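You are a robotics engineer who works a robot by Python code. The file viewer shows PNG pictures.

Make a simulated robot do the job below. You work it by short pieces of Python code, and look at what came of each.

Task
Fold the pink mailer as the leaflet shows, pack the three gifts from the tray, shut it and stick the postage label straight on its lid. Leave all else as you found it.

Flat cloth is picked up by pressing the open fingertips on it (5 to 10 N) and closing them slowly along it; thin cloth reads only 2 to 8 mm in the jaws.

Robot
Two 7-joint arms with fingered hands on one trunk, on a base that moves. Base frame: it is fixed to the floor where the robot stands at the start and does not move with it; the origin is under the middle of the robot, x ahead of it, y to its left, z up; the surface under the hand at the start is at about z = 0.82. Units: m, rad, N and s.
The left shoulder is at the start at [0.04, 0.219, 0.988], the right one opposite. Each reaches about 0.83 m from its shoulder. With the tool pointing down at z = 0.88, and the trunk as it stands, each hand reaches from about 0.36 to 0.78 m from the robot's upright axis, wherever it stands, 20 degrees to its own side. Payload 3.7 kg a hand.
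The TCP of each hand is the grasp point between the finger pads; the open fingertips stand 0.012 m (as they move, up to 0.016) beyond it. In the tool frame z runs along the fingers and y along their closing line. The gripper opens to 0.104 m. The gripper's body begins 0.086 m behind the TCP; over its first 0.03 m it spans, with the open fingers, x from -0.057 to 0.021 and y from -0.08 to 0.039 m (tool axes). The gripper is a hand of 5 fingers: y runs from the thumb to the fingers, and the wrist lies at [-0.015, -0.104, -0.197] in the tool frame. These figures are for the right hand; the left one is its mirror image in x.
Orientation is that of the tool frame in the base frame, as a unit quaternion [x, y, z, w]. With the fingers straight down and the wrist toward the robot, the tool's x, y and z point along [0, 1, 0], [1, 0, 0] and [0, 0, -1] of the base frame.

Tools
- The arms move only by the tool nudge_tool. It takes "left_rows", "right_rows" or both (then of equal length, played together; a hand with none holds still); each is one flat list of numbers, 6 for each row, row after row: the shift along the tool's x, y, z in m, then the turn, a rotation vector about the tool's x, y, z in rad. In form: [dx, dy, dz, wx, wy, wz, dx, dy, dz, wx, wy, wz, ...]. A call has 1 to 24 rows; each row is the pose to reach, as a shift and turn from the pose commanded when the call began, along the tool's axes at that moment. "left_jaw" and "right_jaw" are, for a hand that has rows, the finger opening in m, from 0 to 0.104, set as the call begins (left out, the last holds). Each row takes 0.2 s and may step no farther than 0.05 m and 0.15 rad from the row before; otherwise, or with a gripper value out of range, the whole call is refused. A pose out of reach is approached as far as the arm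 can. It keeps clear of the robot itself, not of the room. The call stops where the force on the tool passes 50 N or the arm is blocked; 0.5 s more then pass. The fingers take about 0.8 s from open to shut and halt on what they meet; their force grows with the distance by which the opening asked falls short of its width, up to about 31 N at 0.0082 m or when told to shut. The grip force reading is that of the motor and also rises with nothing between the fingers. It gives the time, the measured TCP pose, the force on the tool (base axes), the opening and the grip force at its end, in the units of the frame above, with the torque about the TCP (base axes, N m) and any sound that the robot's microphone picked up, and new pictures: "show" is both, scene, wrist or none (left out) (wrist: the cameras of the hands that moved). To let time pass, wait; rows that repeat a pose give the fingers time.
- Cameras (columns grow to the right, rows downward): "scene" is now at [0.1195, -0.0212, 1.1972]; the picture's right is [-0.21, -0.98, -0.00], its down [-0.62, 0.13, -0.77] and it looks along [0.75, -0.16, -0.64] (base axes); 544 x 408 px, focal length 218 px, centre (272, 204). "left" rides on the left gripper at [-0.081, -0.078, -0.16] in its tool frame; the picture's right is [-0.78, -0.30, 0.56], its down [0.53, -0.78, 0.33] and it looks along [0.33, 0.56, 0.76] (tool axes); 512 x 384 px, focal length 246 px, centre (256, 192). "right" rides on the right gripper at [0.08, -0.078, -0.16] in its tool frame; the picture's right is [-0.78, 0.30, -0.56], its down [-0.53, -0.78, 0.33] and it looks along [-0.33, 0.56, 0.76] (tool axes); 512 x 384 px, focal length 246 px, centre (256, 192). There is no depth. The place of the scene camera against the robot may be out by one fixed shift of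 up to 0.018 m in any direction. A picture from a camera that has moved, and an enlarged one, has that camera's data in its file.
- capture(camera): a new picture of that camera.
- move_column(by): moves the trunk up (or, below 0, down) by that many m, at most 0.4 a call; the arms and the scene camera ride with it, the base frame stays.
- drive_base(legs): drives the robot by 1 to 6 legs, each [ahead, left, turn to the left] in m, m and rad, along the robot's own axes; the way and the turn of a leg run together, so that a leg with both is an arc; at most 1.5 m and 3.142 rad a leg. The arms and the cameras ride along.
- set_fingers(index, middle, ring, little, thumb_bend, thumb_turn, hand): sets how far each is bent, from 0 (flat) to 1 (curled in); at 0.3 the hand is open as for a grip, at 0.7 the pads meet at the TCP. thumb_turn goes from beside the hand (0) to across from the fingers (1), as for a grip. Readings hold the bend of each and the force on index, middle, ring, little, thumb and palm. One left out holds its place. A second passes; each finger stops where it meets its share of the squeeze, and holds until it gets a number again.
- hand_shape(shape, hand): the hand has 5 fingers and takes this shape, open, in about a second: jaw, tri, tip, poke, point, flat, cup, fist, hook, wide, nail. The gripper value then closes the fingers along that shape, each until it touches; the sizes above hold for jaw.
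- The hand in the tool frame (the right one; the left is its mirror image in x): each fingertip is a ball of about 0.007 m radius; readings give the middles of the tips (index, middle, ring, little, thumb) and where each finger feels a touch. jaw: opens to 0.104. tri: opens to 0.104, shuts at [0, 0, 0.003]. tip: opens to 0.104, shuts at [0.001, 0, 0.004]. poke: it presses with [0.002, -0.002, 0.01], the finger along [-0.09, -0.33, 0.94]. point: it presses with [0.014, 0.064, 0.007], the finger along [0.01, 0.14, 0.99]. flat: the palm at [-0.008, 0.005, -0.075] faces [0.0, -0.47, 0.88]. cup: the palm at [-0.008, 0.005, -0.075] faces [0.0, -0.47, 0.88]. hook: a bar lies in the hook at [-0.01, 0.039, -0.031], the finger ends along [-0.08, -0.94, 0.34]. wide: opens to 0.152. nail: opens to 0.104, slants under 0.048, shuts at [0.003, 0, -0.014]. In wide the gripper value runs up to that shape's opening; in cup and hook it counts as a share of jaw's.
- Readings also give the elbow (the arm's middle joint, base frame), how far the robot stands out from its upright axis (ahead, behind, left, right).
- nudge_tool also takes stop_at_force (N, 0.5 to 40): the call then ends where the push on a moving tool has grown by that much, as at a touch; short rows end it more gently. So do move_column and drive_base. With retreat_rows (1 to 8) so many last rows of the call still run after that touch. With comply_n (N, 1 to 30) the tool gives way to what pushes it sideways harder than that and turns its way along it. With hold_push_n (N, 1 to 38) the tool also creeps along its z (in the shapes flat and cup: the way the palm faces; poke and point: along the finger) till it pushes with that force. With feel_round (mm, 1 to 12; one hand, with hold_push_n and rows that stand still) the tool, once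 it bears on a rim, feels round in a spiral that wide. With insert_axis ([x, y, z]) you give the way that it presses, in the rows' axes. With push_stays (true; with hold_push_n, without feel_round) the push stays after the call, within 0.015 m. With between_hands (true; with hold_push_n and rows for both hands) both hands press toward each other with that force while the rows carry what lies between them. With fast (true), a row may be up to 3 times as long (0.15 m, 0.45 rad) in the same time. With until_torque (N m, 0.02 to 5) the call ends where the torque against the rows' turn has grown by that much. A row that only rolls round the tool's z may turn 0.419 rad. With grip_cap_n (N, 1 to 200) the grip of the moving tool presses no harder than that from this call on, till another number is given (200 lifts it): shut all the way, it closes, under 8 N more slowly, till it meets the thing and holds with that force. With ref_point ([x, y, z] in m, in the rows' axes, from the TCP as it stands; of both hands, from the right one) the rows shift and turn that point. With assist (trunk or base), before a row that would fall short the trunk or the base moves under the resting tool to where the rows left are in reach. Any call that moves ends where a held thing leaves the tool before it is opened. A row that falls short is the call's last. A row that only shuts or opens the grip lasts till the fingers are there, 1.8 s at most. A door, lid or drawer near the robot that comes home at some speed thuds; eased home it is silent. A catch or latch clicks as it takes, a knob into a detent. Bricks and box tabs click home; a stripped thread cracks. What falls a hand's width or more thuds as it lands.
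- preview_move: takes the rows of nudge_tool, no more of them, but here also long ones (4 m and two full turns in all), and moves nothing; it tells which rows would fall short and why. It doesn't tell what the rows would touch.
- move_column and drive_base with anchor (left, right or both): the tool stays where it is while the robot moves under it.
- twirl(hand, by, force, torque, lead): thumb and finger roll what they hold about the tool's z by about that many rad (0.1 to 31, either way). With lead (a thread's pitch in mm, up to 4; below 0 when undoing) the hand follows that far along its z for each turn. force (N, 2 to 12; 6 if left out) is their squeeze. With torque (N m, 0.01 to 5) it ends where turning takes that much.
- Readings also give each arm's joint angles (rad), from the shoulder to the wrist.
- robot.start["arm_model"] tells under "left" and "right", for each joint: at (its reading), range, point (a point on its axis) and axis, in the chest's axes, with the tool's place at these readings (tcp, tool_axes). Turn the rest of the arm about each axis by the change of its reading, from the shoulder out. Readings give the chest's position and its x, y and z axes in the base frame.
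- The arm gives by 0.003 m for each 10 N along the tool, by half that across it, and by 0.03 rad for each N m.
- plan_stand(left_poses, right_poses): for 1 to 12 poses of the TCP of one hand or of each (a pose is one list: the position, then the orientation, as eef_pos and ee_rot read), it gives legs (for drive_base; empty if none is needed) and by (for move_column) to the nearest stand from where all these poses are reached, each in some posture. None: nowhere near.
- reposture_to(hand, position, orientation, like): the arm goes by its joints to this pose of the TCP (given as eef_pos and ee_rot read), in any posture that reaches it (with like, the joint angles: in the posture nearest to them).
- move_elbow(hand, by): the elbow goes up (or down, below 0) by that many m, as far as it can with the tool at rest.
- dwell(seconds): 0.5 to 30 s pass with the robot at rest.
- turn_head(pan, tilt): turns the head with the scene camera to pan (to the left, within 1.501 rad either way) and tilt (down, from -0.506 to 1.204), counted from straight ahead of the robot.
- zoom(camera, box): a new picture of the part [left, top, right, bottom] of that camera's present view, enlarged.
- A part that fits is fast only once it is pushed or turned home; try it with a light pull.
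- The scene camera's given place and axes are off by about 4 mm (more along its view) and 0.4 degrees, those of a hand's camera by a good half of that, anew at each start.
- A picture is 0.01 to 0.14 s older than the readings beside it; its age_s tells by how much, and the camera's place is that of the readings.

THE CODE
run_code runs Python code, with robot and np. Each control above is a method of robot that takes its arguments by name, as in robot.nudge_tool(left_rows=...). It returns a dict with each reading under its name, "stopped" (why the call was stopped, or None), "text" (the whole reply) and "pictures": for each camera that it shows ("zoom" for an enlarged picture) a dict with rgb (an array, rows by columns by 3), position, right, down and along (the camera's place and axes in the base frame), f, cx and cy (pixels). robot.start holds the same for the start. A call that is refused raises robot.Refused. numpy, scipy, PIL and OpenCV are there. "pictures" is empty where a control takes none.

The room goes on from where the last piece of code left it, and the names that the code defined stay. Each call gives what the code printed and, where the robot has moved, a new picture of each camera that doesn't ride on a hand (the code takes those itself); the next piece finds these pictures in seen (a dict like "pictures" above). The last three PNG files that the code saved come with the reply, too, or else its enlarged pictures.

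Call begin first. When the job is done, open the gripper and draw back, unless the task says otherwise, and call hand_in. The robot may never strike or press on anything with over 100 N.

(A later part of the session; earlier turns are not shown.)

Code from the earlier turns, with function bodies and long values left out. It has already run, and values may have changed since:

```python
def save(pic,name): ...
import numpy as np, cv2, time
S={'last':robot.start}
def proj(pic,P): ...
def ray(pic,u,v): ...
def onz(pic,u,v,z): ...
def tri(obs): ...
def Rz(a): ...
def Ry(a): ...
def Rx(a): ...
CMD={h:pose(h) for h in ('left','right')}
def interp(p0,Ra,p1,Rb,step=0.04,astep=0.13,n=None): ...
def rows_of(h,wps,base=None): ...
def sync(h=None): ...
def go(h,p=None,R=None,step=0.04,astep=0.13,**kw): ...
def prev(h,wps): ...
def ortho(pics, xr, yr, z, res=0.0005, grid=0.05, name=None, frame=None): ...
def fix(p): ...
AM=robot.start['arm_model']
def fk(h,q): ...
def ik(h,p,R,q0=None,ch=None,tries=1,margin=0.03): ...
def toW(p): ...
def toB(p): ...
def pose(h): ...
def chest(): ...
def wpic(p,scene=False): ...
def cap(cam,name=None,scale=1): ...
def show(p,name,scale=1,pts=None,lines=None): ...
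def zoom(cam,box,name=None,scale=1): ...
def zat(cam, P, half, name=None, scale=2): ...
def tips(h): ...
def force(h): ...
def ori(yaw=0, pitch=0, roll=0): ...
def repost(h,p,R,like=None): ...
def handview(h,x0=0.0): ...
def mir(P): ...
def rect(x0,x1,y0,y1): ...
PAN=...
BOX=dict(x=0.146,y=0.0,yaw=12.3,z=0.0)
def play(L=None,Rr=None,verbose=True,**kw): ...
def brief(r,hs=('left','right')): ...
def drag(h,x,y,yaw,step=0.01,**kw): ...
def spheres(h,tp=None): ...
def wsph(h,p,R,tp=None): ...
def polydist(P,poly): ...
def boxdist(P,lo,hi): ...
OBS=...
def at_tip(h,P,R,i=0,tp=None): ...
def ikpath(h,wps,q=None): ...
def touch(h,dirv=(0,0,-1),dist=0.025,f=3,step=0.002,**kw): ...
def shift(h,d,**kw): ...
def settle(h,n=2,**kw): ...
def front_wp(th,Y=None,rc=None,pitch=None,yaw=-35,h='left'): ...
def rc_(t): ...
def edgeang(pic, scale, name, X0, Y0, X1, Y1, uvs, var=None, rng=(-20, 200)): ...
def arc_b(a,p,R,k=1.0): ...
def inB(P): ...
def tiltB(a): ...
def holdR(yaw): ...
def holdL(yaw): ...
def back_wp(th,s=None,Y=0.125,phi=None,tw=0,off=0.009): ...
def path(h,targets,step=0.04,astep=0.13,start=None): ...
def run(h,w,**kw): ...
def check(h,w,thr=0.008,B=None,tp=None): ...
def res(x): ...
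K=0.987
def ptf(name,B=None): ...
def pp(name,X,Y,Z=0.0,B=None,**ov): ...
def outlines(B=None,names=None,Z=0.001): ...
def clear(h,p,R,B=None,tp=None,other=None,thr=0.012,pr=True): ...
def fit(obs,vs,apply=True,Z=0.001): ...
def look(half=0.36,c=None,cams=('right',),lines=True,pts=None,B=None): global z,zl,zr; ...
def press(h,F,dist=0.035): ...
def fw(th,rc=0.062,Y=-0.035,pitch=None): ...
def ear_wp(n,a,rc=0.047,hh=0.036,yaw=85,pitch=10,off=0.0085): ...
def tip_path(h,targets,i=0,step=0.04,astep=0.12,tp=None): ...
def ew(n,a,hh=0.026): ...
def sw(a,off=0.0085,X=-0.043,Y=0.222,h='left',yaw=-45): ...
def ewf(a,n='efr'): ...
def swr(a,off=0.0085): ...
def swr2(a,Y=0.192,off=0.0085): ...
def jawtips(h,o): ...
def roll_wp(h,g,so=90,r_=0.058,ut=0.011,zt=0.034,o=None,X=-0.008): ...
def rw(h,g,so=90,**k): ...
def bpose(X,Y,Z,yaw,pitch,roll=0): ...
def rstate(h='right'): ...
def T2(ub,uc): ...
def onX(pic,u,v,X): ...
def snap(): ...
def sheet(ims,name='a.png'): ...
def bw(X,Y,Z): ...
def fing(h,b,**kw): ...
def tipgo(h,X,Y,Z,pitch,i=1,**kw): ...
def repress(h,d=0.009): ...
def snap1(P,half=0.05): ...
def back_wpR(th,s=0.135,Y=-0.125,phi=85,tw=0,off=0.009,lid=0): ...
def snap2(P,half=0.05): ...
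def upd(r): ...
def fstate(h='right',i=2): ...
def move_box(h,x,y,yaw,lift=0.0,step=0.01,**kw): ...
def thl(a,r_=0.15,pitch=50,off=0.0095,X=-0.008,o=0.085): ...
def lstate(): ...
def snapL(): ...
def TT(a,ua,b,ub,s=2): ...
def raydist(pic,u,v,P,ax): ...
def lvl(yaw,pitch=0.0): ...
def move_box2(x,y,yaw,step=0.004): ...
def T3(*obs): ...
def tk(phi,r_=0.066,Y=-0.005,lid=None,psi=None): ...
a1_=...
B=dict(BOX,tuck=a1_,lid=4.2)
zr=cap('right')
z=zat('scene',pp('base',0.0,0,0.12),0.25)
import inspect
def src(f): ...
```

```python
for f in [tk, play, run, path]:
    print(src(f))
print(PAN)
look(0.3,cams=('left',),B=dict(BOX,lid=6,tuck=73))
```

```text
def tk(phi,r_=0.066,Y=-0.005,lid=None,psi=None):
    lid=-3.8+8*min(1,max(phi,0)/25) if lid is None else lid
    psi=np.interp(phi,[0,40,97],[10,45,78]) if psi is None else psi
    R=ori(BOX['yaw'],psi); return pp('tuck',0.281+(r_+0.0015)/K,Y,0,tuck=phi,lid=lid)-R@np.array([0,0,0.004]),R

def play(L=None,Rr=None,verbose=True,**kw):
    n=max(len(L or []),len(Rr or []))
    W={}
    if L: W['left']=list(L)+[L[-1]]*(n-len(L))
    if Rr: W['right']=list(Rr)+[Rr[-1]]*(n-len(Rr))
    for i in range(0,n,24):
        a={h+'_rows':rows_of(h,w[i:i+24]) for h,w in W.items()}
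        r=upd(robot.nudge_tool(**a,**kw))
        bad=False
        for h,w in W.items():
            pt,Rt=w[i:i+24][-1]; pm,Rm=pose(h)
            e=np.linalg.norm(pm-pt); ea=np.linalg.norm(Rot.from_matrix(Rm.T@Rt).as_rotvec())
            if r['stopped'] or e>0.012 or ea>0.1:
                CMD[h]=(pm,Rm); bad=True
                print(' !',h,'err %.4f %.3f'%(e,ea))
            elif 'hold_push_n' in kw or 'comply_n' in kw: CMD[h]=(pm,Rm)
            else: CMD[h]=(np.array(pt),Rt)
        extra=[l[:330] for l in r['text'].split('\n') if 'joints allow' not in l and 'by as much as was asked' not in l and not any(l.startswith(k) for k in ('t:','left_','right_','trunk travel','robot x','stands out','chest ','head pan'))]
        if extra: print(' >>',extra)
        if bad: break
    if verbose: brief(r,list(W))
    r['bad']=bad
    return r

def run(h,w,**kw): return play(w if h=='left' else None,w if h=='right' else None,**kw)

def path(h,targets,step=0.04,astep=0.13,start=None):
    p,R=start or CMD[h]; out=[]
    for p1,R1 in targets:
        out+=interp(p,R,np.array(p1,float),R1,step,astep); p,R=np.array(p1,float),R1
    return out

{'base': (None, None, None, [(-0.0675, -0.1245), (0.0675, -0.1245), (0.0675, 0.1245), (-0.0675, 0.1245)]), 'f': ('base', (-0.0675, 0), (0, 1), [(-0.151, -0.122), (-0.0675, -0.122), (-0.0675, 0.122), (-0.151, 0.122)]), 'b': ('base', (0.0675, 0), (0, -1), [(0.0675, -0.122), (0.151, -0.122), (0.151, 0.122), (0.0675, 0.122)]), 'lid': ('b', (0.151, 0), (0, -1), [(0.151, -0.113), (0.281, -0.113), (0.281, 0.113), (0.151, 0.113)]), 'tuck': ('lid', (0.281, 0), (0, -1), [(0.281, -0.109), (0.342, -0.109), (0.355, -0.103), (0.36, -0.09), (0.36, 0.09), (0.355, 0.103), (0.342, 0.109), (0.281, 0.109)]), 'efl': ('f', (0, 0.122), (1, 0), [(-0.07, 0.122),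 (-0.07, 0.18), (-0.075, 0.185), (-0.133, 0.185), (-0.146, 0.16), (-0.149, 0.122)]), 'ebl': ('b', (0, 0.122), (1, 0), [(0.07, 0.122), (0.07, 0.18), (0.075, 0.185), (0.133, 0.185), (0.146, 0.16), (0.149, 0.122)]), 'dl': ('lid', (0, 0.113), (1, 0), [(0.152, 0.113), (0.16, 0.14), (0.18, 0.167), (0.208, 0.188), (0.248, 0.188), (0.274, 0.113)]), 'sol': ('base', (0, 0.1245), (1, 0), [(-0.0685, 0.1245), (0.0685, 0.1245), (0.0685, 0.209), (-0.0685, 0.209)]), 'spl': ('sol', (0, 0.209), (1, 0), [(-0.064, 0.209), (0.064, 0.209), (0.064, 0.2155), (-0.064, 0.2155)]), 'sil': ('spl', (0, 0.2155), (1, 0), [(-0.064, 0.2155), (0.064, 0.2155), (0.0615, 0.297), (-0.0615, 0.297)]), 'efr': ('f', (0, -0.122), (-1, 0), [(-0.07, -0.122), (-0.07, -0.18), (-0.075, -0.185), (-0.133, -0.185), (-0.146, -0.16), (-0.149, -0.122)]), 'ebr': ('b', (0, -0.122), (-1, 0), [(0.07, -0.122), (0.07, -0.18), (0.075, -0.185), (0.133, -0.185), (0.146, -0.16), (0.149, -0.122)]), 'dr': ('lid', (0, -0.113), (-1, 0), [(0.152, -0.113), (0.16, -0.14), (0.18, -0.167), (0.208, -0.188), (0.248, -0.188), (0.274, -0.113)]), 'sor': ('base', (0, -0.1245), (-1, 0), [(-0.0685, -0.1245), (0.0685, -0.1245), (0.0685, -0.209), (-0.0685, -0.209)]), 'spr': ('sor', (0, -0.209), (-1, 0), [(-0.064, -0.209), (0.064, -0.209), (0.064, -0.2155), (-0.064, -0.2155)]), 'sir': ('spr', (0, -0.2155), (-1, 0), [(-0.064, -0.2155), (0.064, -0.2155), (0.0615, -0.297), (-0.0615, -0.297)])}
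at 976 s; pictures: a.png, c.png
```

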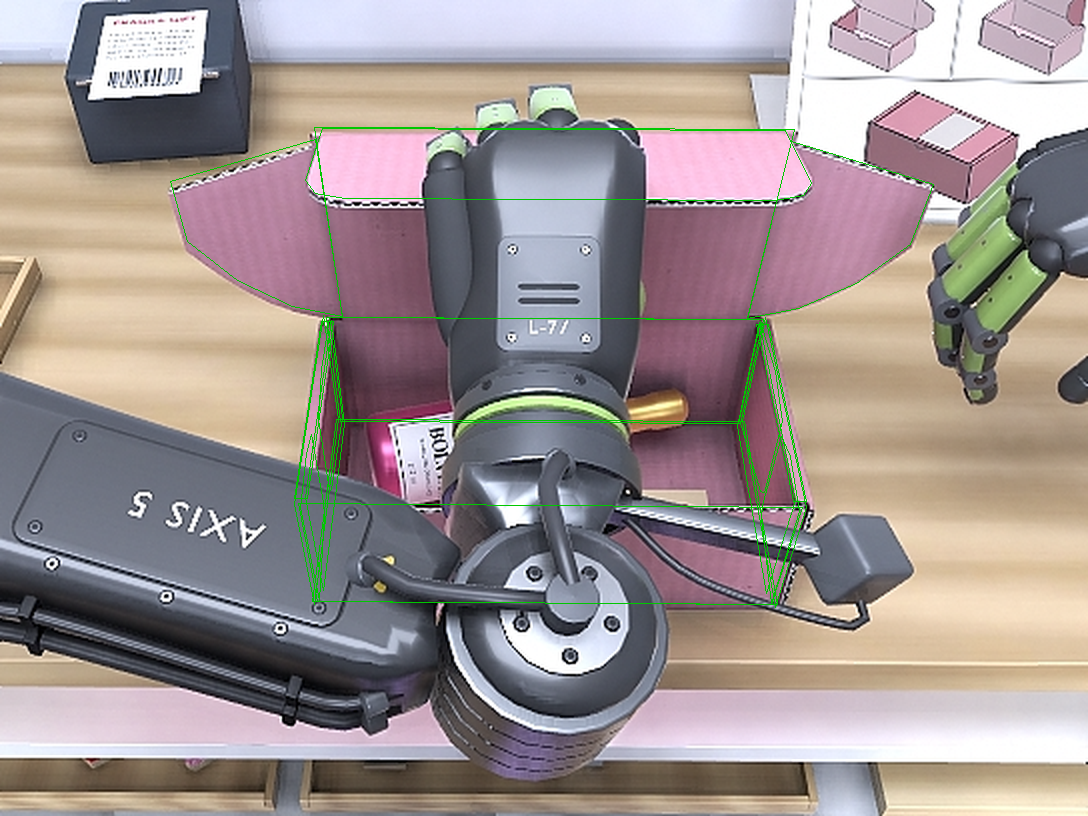

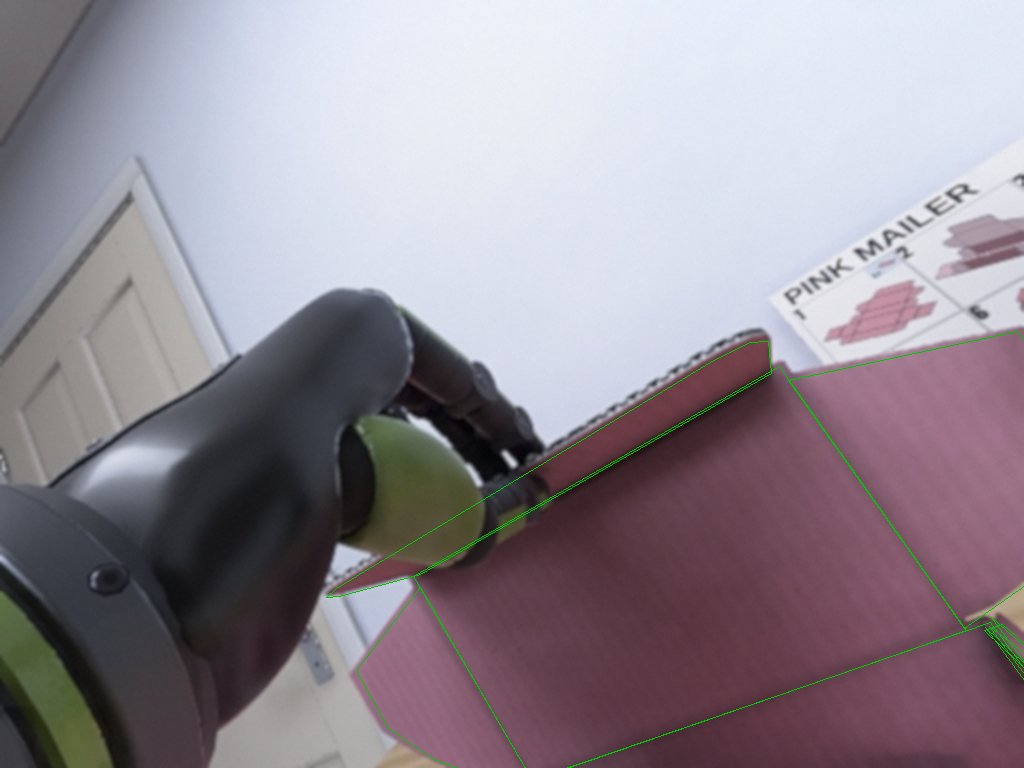

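```python
w=[tk(a,r_=0.061) for a in np.arange(78,99,3)]
check('left',w[::2],thr=0.004,B=dict(BOX,lid=5,tuck=88))
r=run('left',w[:4]+[w[3]]); print(force('left'))
if not r['bad'] and np.linalg.norm(force('left'))<12:
    r=run('left',w[4:]+[w[-1]]*2); print(force('left'))
look(0.3,cams=('left','right'),B=dict(BOX,lid=5,tuck=96))
```

```text
0 [ 0.0987 -0.0093  0.223 ] tuck:thumb2 -6
1 [ 0.0979 -0.0093  0.2162] tuck:thumbtip -6
2 [ 0.0979 -0.0093  0.2095] tuck:indextip -5
3 [ 0.0986 -0.0093  0.2027] tuck:littletip -7
every row is in reach
t=977.6 stop=
 left p=[ 0.0942 -0.0115  0.2141] F=[-0.5 -0.9  6.3] open=0.0000 ff=[8.2, 5.3, 3.1, 0.1, 11.6, 0.0] idx=[ 0.0984 -0.0178  0.2174]
[-0.5499 -0.9261  6.3   ]
t=978.6 stop=
 left p=[ 0.0938 -0.0106  0.2053] F=[-1.4 -1.5  4.4] open=0.0000 ff=[8.2, 6.4, 3.1, 0.0, 12.1, 0.0] idx=[ 0.0977 -0.017   0.209 ]
[-1.4486 -1.4939  4.4   ]
at 979 s; pictures: scene, a.png, b.png, c.png
```

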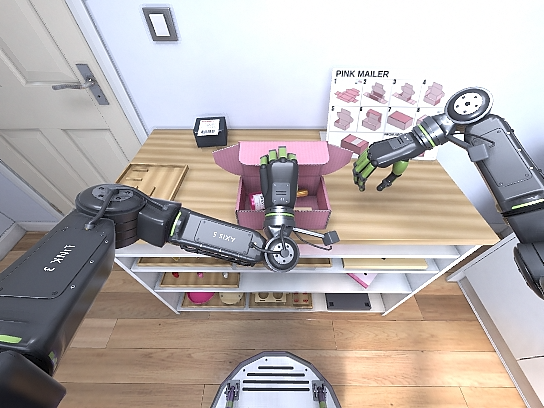

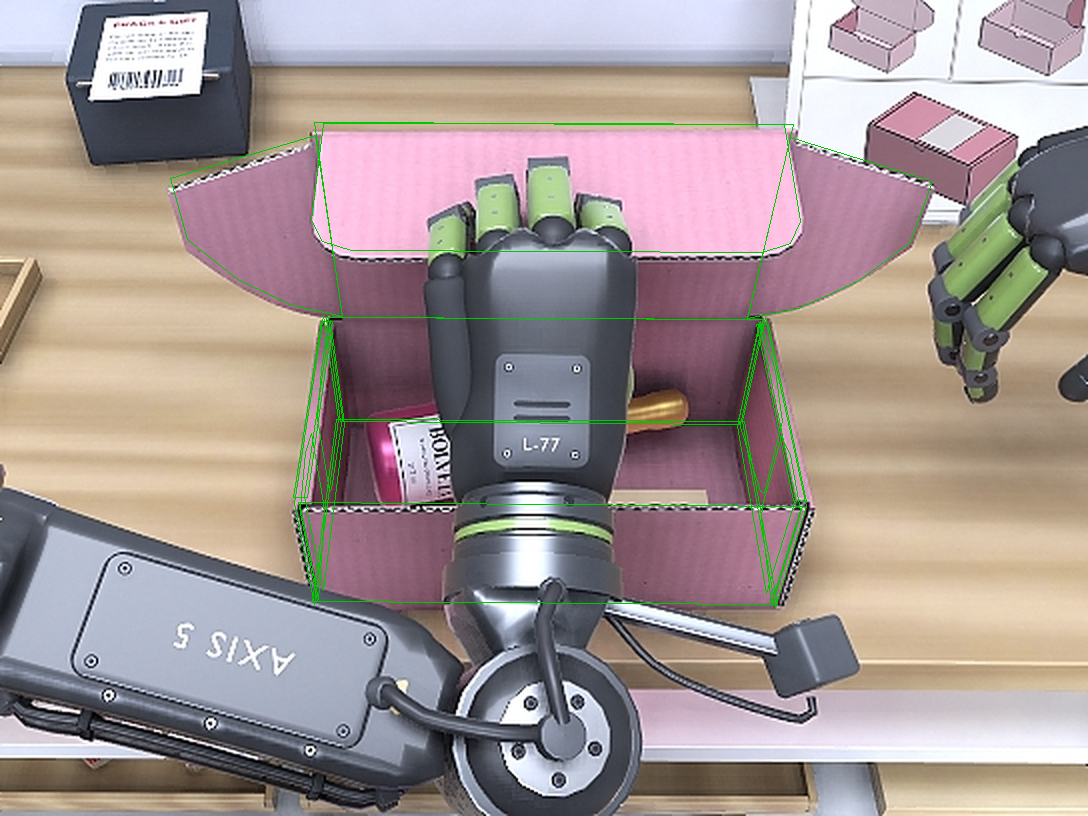

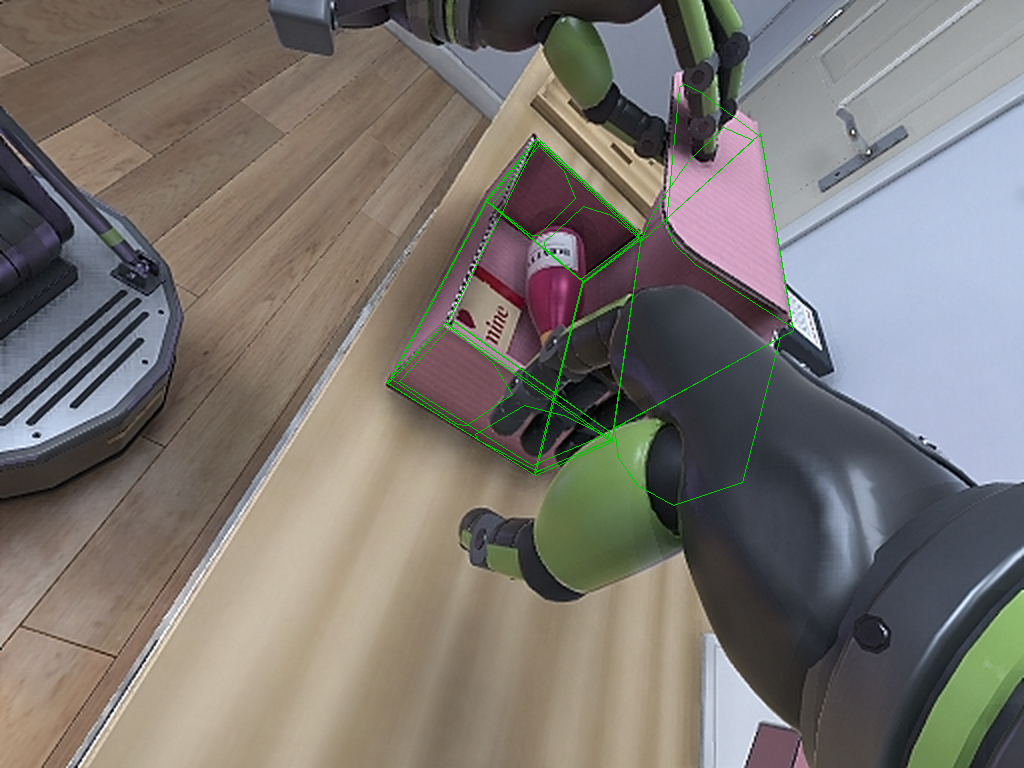

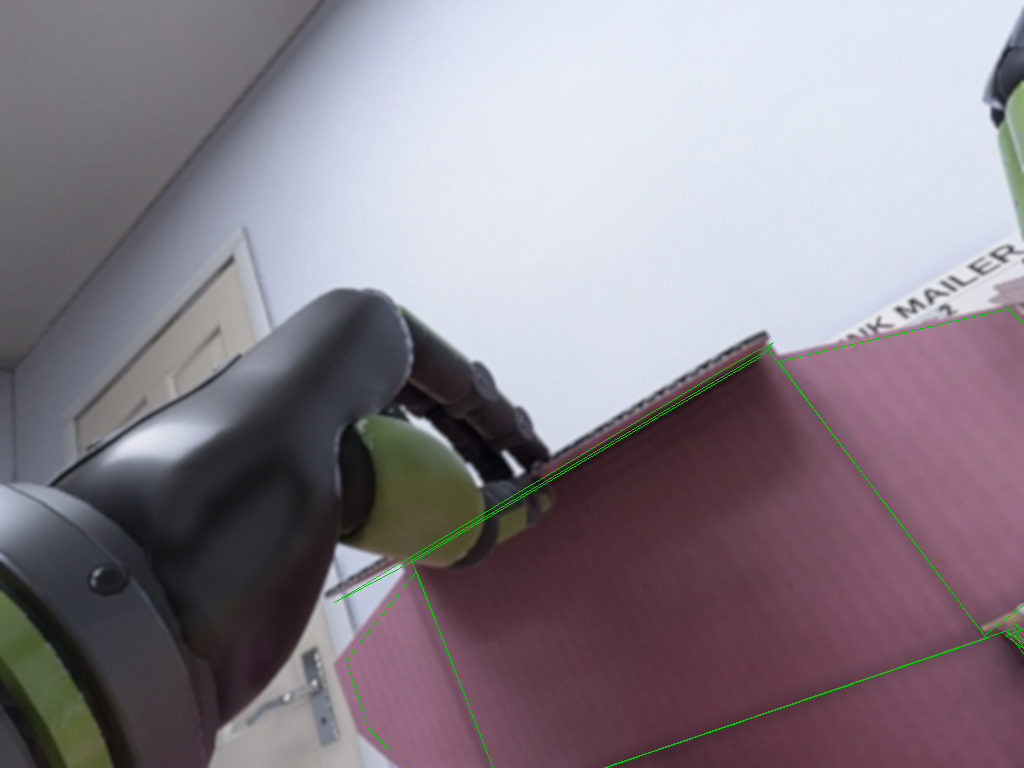

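```python
w=[tk(a,r_=0.061,lid=l) for a,l in zip([92,87,82,77,73],[4,3,2,1,0.5])]
r=run('left',w+[w[-1]]); print(force('left'))
if not r['bad']:
    w=[tk(a,r_=0.061,lid=l) for a,l in zip([70,67],[0,0])]
    r=run('left',w+[w[-1]]); print(force('left'))
if not r['bad']:
    r=settle('left',5,left_jaw=0.04)
look(0.3,cams=('left','right'),B=dict(BOX,lid=0,tuck=64))
```

```text
t=980.0 stop=
 left p=[ 0.1069 -0.0106  0.232 ] F=[ 0.2 -1.4  1.4] open=0.0000 ff=[5.9, 3.1, 2.3, 0.0, 10.0, 0.1] idx=[ 0.1116 -0.017   0.2346]
[ 0.1786 -1.445   1.4   ]
t=980.7 stop=
 left p=[ 0.11   -0.0104  0.2394] F=[-0.8 -1.   1.1] open=0.0000 ff=[5.3, 2.9, 2.6, 0.1, 10.1, 0.0] idx=[ 0.1149 -0.0168  0.2418]
[-0.763  -0.9939  1.1   ]
t=982.8 stop=
 left p=[ 0.1098 -0.0105  0.2393] F=[ 0.4 -0.5 -0.8] open=0.0397 ff=[0.0, 0.1, 0.1, 0.1, 0.0, 0.1] idx=[ 0.1266 -0.0161  0.2615]
at 983 s; pictures: scene, a.png, b.png, c.png
```

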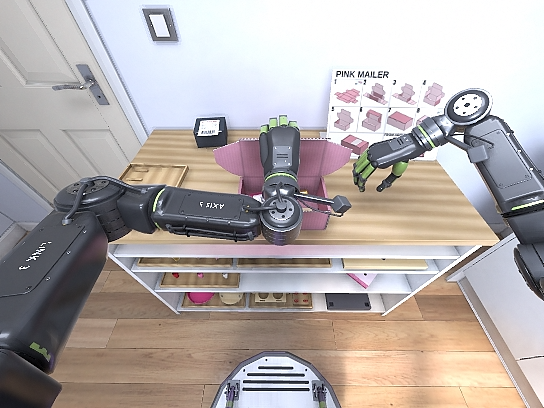

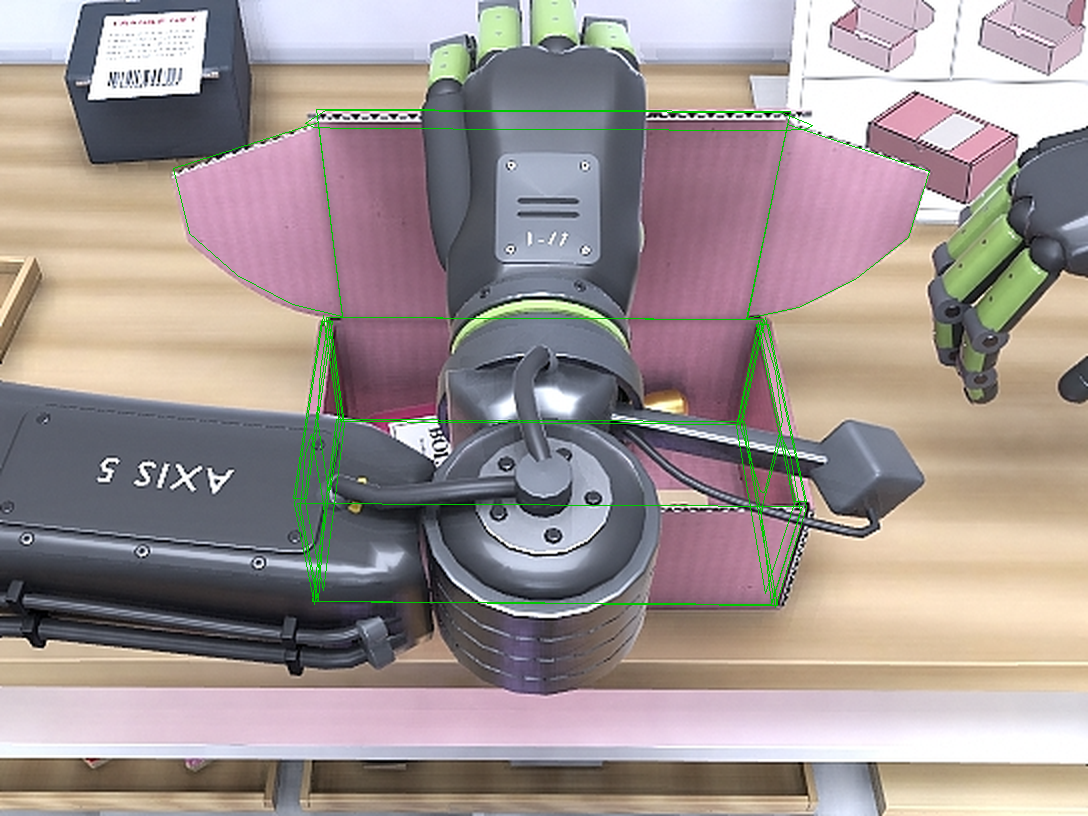

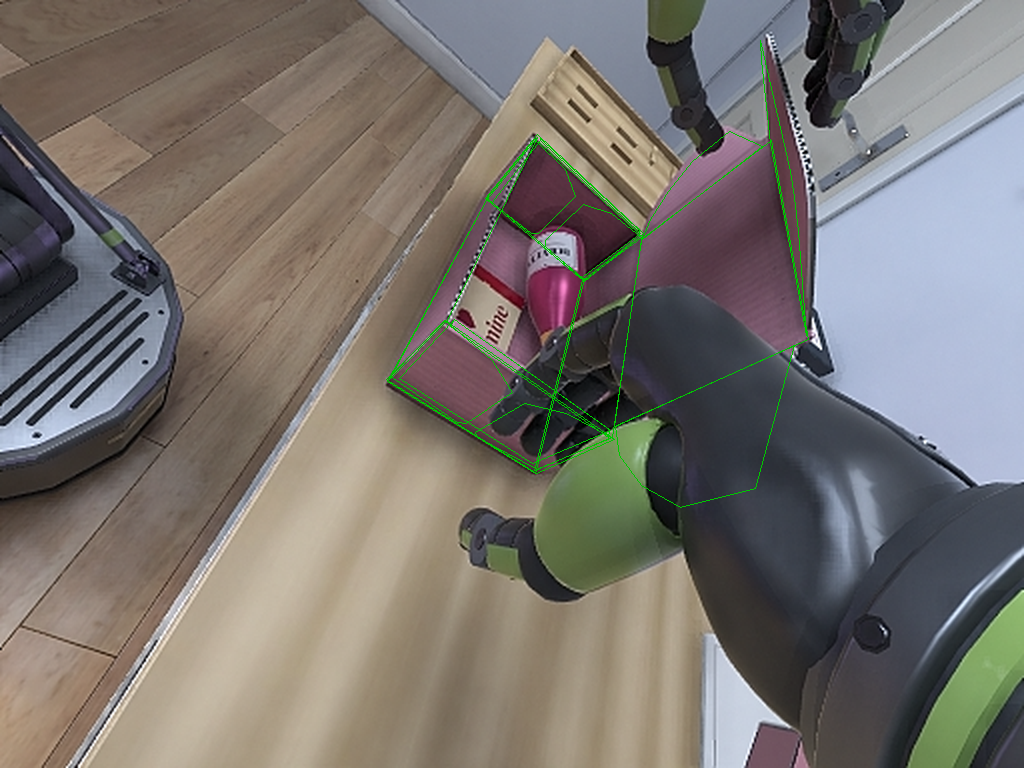

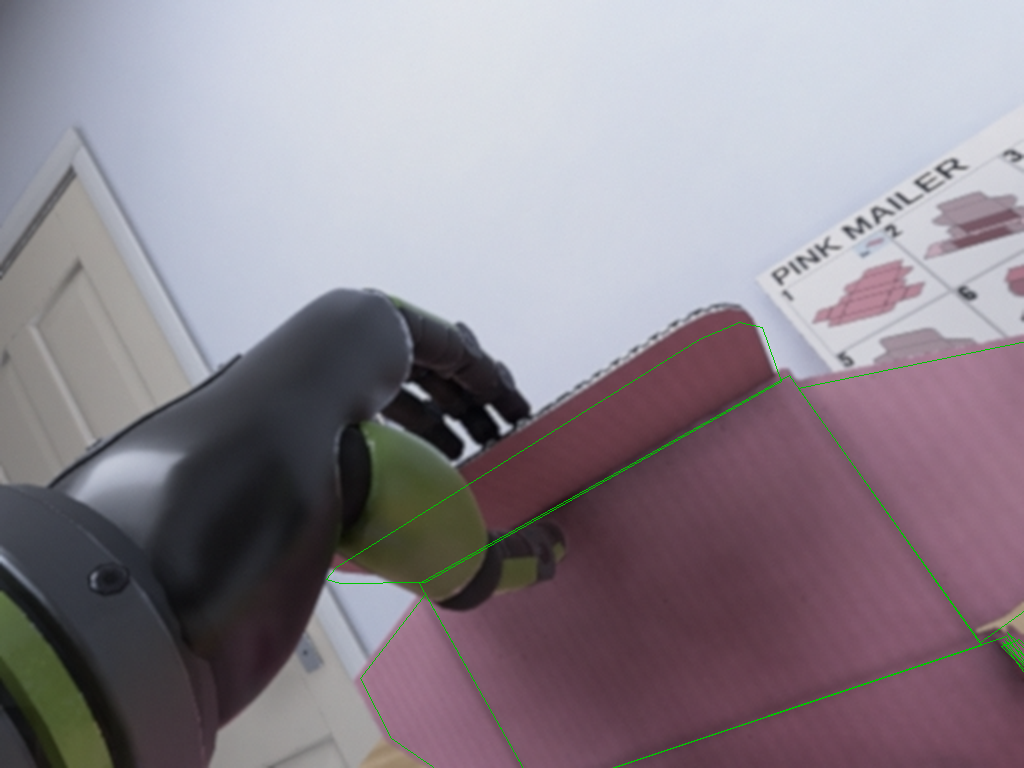

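```python
BOX.update(lid=0,tuck=60)
for k in ('bottle','neck'): OBS.pop(k,None)
p,R=CMD['left']
r=go('left',p-R[:,2]*0.04,R,step=0.01)
def hs(h,psi,tilt=0):
    # handshake orientation; psi=0: fingers point at the box from its side, psi=90: fingers point ahead
    sg=1 if h=='left' else -1
    zz=np.array([0,-sg*1.,0]); y=np.array([1.,0,0]); R=np.stack([np.cross(y,zz),y,zz],1)
    return Rz(BOX['yaw']+sg*psi)@R
def df(h,phi,s=0.060,a=0.088,psi=None,lid=None,back=0):
    sg=1 if h=='left' else -1; n='dl' if h=='left' else 'dr'
    psi=np.interp(phi,[0,92],[0,68]) if psi is None else psi
    R=hs(h,psi)
    P=pp(n,0.151+a/K,sg*(0.113+s/K),0,**{n:phi,'lid':BOX['lid'] if lid is None else lid})
    return P-R@np.array([0,0,0.004+back]),R
for h in ('left','right'):
    q=None
    for phi,back in [(0,0.06),(0,0),(20,0),(45,0),(70,0),(92,0)]:
        p,R=df(h,phi,back=back)
        e,q,el=ik(h,p,R,q0=q,tries=1 if q is not None else 8)
        print(h,phi,p.round(3),'e %.4f'%e,q.round(2),el.round(2))
    print('now',np.array(S['last'][h+'_joint angles']).round(2))
print(AM['left']['range']);print(AM['right']['range'])
print(OBS)
```

```text
t=984.1 stop=
 left p=[ 0.0745 -0.0103  0.2591] F=[ 0.8 -0.4 -0.4] open=0.0397 ff=[0.1, 0.0, 0.0, 0.0, 0.0, 0.0] idx=[ 0.0913 -0.0159  0.2813]
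left 0 [0.173 0.231 0.172] e 0.0001 [ 1.19  0.91 -1.53  1.11  0.26  0.79  2.66] [-0.21  0.46  0.25]
left 0 [0.173 0.171 0.172] e 0.0001 [ 1.17  0.87 -1.5   1.24  0.28  0.62  2.6 ] [-0.2   0.45  0.25]
left 20 [0.151 0.167 0.172] e 0.0000 [ 0.81  0.96 -1.06  1.62  0.5   0.16  2.21] [-0.25  0.47  0.2 ]
left 45 [0.128 0.153 0.173] e 0.0000 [ 0.24  0.55 -0.34  1.95  0.23 -0.39  1.95] [-0.32  0.38  0.07]
left 70 [0.113 0.13  0.173] e 0.0002 [ 0.08  0.04 -0.22  2.08 -0.33 -0.61  1.91] [-0.36  0.23  0.02]
left 92 [0.109 0.107 0.173] e 0.0000 [ 0.   -0.37 -0.24  2.   -1.   -0.57  2.09] [-0.38  0.1   0.04]
now [ 1.34  0.28 -1.59  2.1  -0.39 -1.79  1.5 ]
right 0 [ 0.173 -0.24   0.172] e 0.0000 [ 0.66  0.65 -0.28  1.08  2.19 -1.01  0.13] [-0.22 -0.4   0.14]
right 0 [ 0.173 -0.18   0.172] e 0.0001 [ 0.63  0.6  -0.34  1.23  2.12 -0.86  0.21] [-0.22 -0.39  0.13]
right 20 [ 0.151 -0.176  0.172] e 0.0000 [ 0.43  0.75 -0.41  1.62  1.94 -0.37  0.49] [-0.28 -0.42  0.12]
right 45 [ 0.128 -0.162  0.173] e 0.0001 [ 0.75  1.04 -1.15  1.95  2.43  0.54  0.27] [-0.27 -0.48  0.21]
right 70 [ 0.113 -0.139  0.173] e 0.0001 [ 0.75  0.85 -1.22  2.1   2.54  1.14  0.01] [-0.24 -0.44  0.17]
right 92 [ 0.109 -0.115  0.173] e 0.0000 [ 0.74  0.57 -1.24  2.04  2.45  1.57 -0.14] [-0.2  -0.37  0.13]
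now [ 1.02  0.73 -0.61  1.36  1.7  -1.68 -1.06]
[[-1.15192, 2.96706], [-0.40143, 2.56563], [-2.56563, 2.56563], [0.03491, 2.51327], [-2.86234, 2.86234], [-2.00713, 2.00713], [-3.00197, 3.00197]]
[[-1.15192, 2.96706], [-0.40143, 2.56563], [-2.56563, 2.56563], [0.03491, 2.51327], [-2.86234, 2.86234], [-2.00713, 2.00713], [-3.00197, 3.00197]]
{'table': ([0, -0.57, -0.02], [0.58, 0.62, 0.001]), 'tray': ([0.03, 0.335, 0], [0.31, 0.575, 0.006]), 'leaflet': ([0.37, -0.6, 0], [0.57, -0.17, 0.33]), 'disp': ([0.435, 0.255, 0], [0.56, 0.39, 0.1])}
at 984 s; pictures: scene
```

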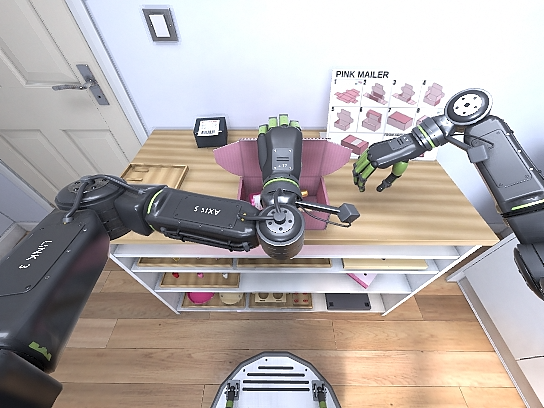

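```python
p,R=CMD['left']
pl,Rl=df('left',0,back=0.05); pr,Rr=df('right',0,back=0.05)
wL=path('left',[([0.06,0.02,0.262],R),([0.06,0.2,0.26],ori(-20,50)),([0.14,0.26,0.2],hs('left',10)),(pl+[0,0.02,0],Rl),(pl,Rl)])
wR=path('right',[([0.08,-0.26,0.17],CMD['right'][1]),([0.13,-0.27,0.18],hs('right',10)),(pr+[0,-0.02,0],Rr),(pr,Rr)])
print(len(wL),len(wR))
check('left',wL,tp=jawtips('left',0.04)); check('right',wR,tp=jawtips('right',0.04))
for h,w in (('left',wL),('right',wR)):
    q=None
    for p,R in w[::3]+[w[-1]]:
        e,q,el=ik(h,p,R,q0=q); print(h,p.round(3),'e %.4f'%e,q.round(2),el.round(2))
```

```text
22 22
every row is in reach
every row is in reach
left [0.06  0.02  0.262] e 0.0000 [ 1.34  0.37 -1.59  2.22 -0.39 -1.82  1.49] [-0.11  0.32  0.26]
left [0.06  0.128 0.261] e 0.0000 [ 1.38  0.98 -1.54  2.43 -0.19 -1.23  1.57] [-0.21  0.48  0.3 ]
left [0.066 0.205 0.255] e 0.0000 [ 1.42  1.35 -1.51  2.31 -0.02 -0.57  1.66] [-0.31  0.53  0.32]
left [0.085 0.218 0.242] e 0.0002 [ 1.34  1.37 -1.47  2.13  0.02 -0.29  1.96] [-0.32  0.53  0.31]
left [0.103 0.232 0.228] e 0.0001 [ 1.15  1.33 -1.31  1.93  0.04 -0.01  2.24] [-0.31  0.53  0.3 ]
left [0.122 0.246 0.214] e 0.0000 [ 1.03  1.24 -1.23  1.71  0.14  0.25  2.43] [-0.3   0.52  0.28]
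left [0.14 0.26 0.2 ] e 0.0001 [ 1.01  1.15 -1.28  1.48  0.26  0.49  2.62] [-0.27  0.51  0.26]
left [0.173 0.221 0.172] e 0.0000 [ 1.12  0.9  -1.39  1.13  0.13  0.75  2.73] [-0.21  0.46  0.24]
left [0.173 0.221 0.172] e 0.0000 [ 1.12  0.9  -1.39  1.13  0.13  0.75  2.73] [-0.21  0.46  0.24]
right [ 0.075 -0.242  0.154] e 0.0000 [ 1.06  0.74 -0.6   1.31  1.71 -1.73 -1.09] [-0.17 -0.42  0.23]
right [ 0.086 -0.261  0.171] e 0.0000 [ 1.09  0.73 -0.55  1.13  1.8  -1.75 -1.01] [-0.17 -0.42  0.23]
right [ 0.095 -0.263  0.173] e 0.0002 [ 1.03  0.72 -0.47  1.01  1.92 -1.68 -0.83] [-0.18 -0.42  0.22]
right [ 0.104 -0.265  0.175] e 0.0000 [ 0.91  0.74 -0.38  0.99  2.04 -1.55 -0.61] [-0.19 -0.42  0.2 ]
right [ 0.112 -0.266  0.176] e 0.0000 [ 0.74  0.76 -0.29  1.09  2.15 -1.34 -0.36] [-0.22 -0.43  0.17]
right [ 0.121 -0.268  0.178] e 0.0000 [ 0.54  0.79 -0.21  1.25  2.22 -1.06 -0.08] [-0.26 -0.44  0.15]
right [ 0.13 -0.27  0.18] e 0.0000 [ 0.36  0.82 -0.18  1.46  2.24 -0.72  0.23] [-0.3  -0.44  0.13]
right [ 0.173 -0.23   0.172] e 0.0000 [ 0.66  0.66 -0.33  1.11  2.22 -0.96  0.13] [-0.22 -0.4   0.14]
right [ 0.173 -0.23   0.172] e 0.0000 [ 0.66  0.66 -0.33  1.11  2.22 -0.96  0.13] [-0.22 -0.4   0.14]
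at 984 s; pictures: scene
```

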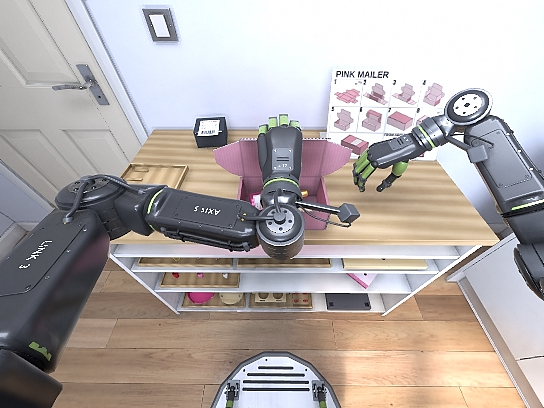

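```python
r=play(wL+[wL[-1]],wR+[wR[-1]],left_jaw=0.04,right_jaw=0.04)
print(r['left_joint angles'],r['right_joint angles'])
look(0.3,cams=('left','right'))
```

```text
t=989.7 stop=
 left p=[0.1694 0.2202 0.1718] F=[-0.5 -0.5  0.4] open=0.0399 ff=[0.0, 0.0, 0.0, 0.0, 0.0, 0.1] idx=[0.197  0.2163 0.1772]
 right p=[ 0.174  -0.2294  0.1731] F=[-0.4 -0.3 -0.1] open=0.0394 ff=[0.1, 0.1, 0.0, 0.0, 0.1, 0.1] idx=[ 0.2012 -0.2253  0.1788]
[1.148, 0.92, -1.445, 1.162, 0.187, 0.737, 2.691] [0.658, 0.648, -0.3, 1.11, 2.19, -0.979, 0.145]
at 990 s; pictures: scene, a.png, b.png, c.png
```

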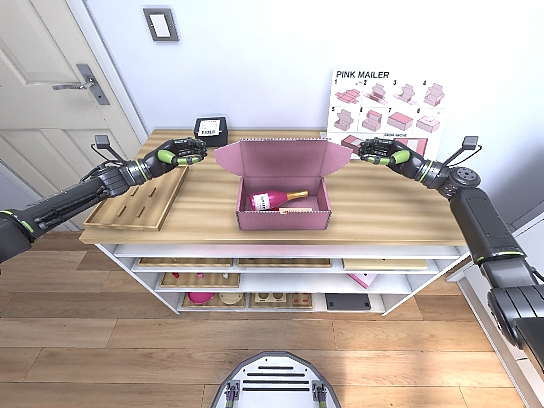

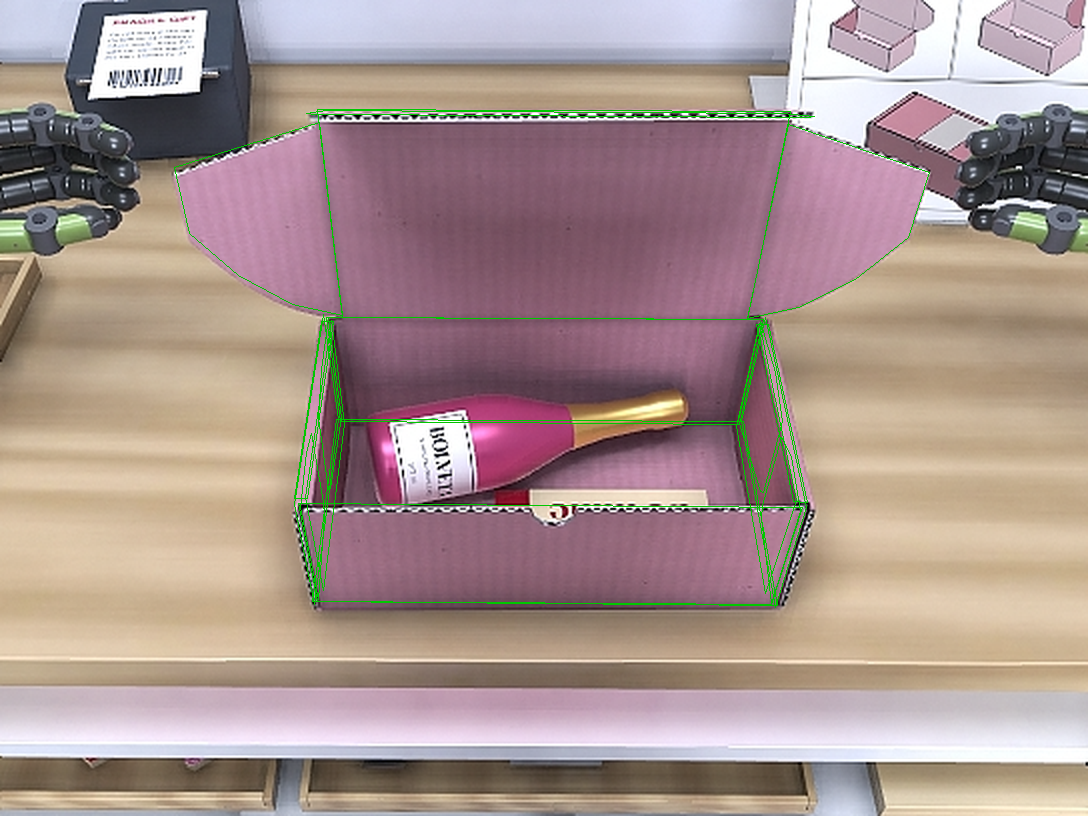

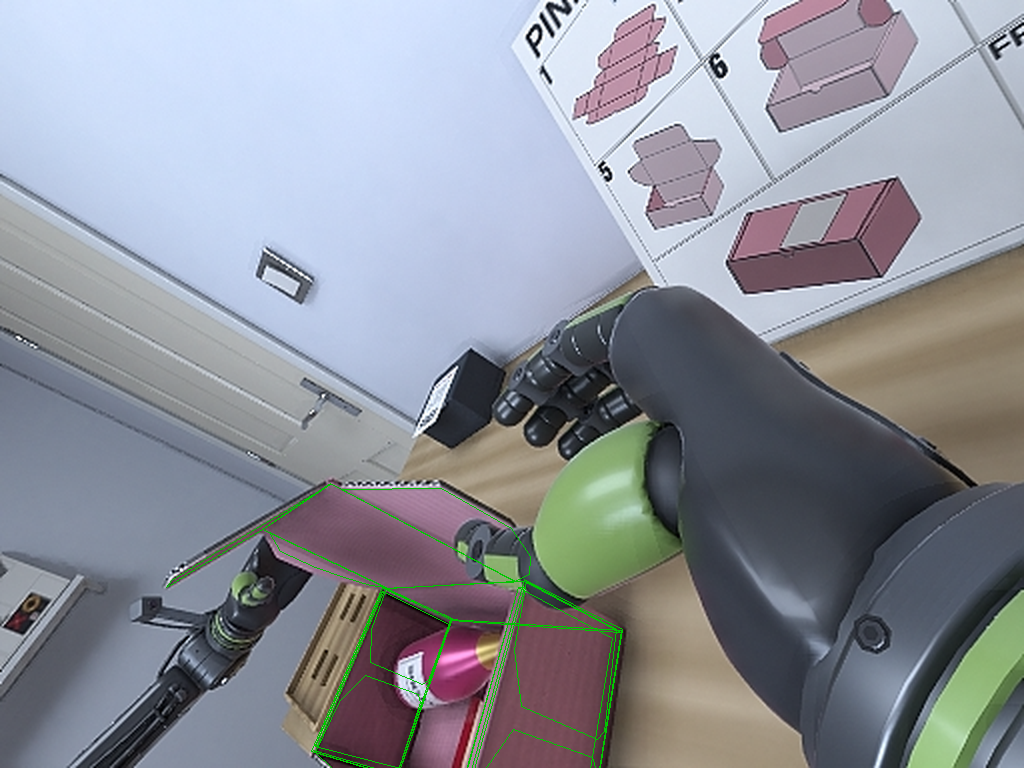

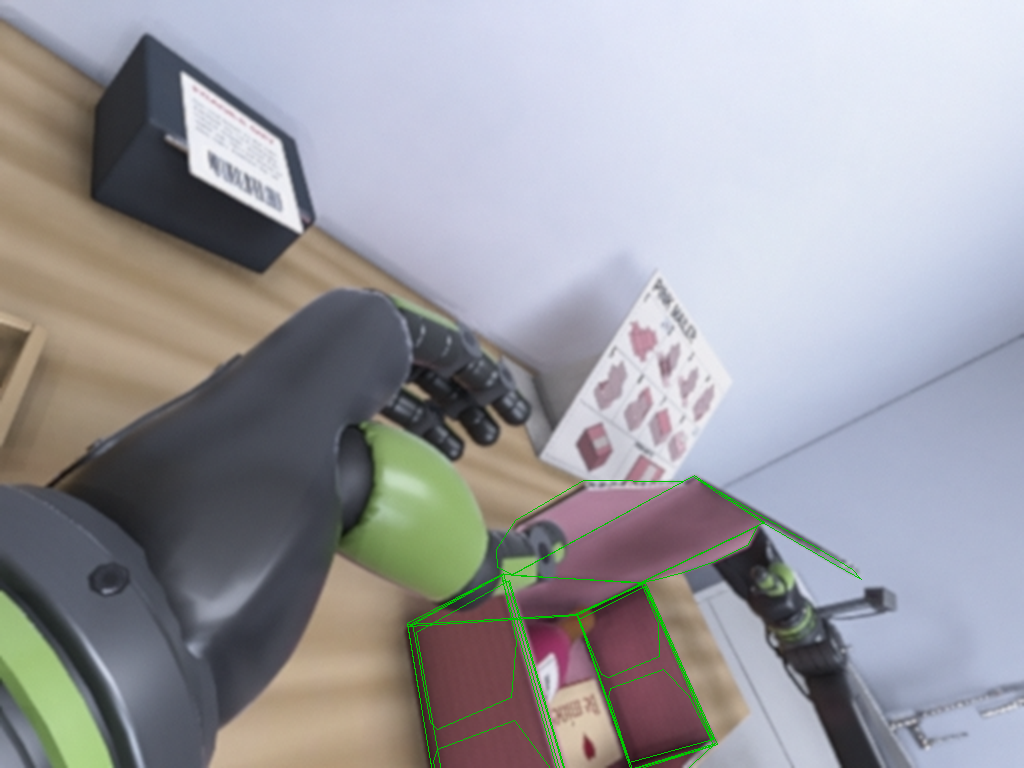

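```python
LBl=zoom('left',[30,5,190,145],'a.png',2)
LBr=zoom('right',[195,165,275,225],'b.png',2)
LBs=zat('scene',[0.47,0.32,0.08],0.13,'c.png',2)
print(LBl['rgb'].shape,LBr['rgb'].shape,LBs['rgb'].shape)
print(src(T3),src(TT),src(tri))
```

```text
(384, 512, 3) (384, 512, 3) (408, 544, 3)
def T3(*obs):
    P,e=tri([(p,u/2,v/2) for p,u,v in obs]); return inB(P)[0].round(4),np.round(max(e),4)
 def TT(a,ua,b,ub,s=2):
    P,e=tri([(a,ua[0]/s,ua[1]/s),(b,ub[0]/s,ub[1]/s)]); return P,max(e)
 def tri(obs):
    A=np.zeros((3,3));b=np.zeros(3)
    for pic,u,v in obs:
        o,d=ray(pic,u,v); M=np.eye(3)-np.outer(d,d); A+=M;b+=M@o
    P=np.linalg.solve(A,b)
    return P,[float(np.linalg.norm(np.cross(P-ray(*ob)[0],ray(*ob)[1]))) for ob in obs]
at 990 s; pictures: a.png, b.png, c.png
```

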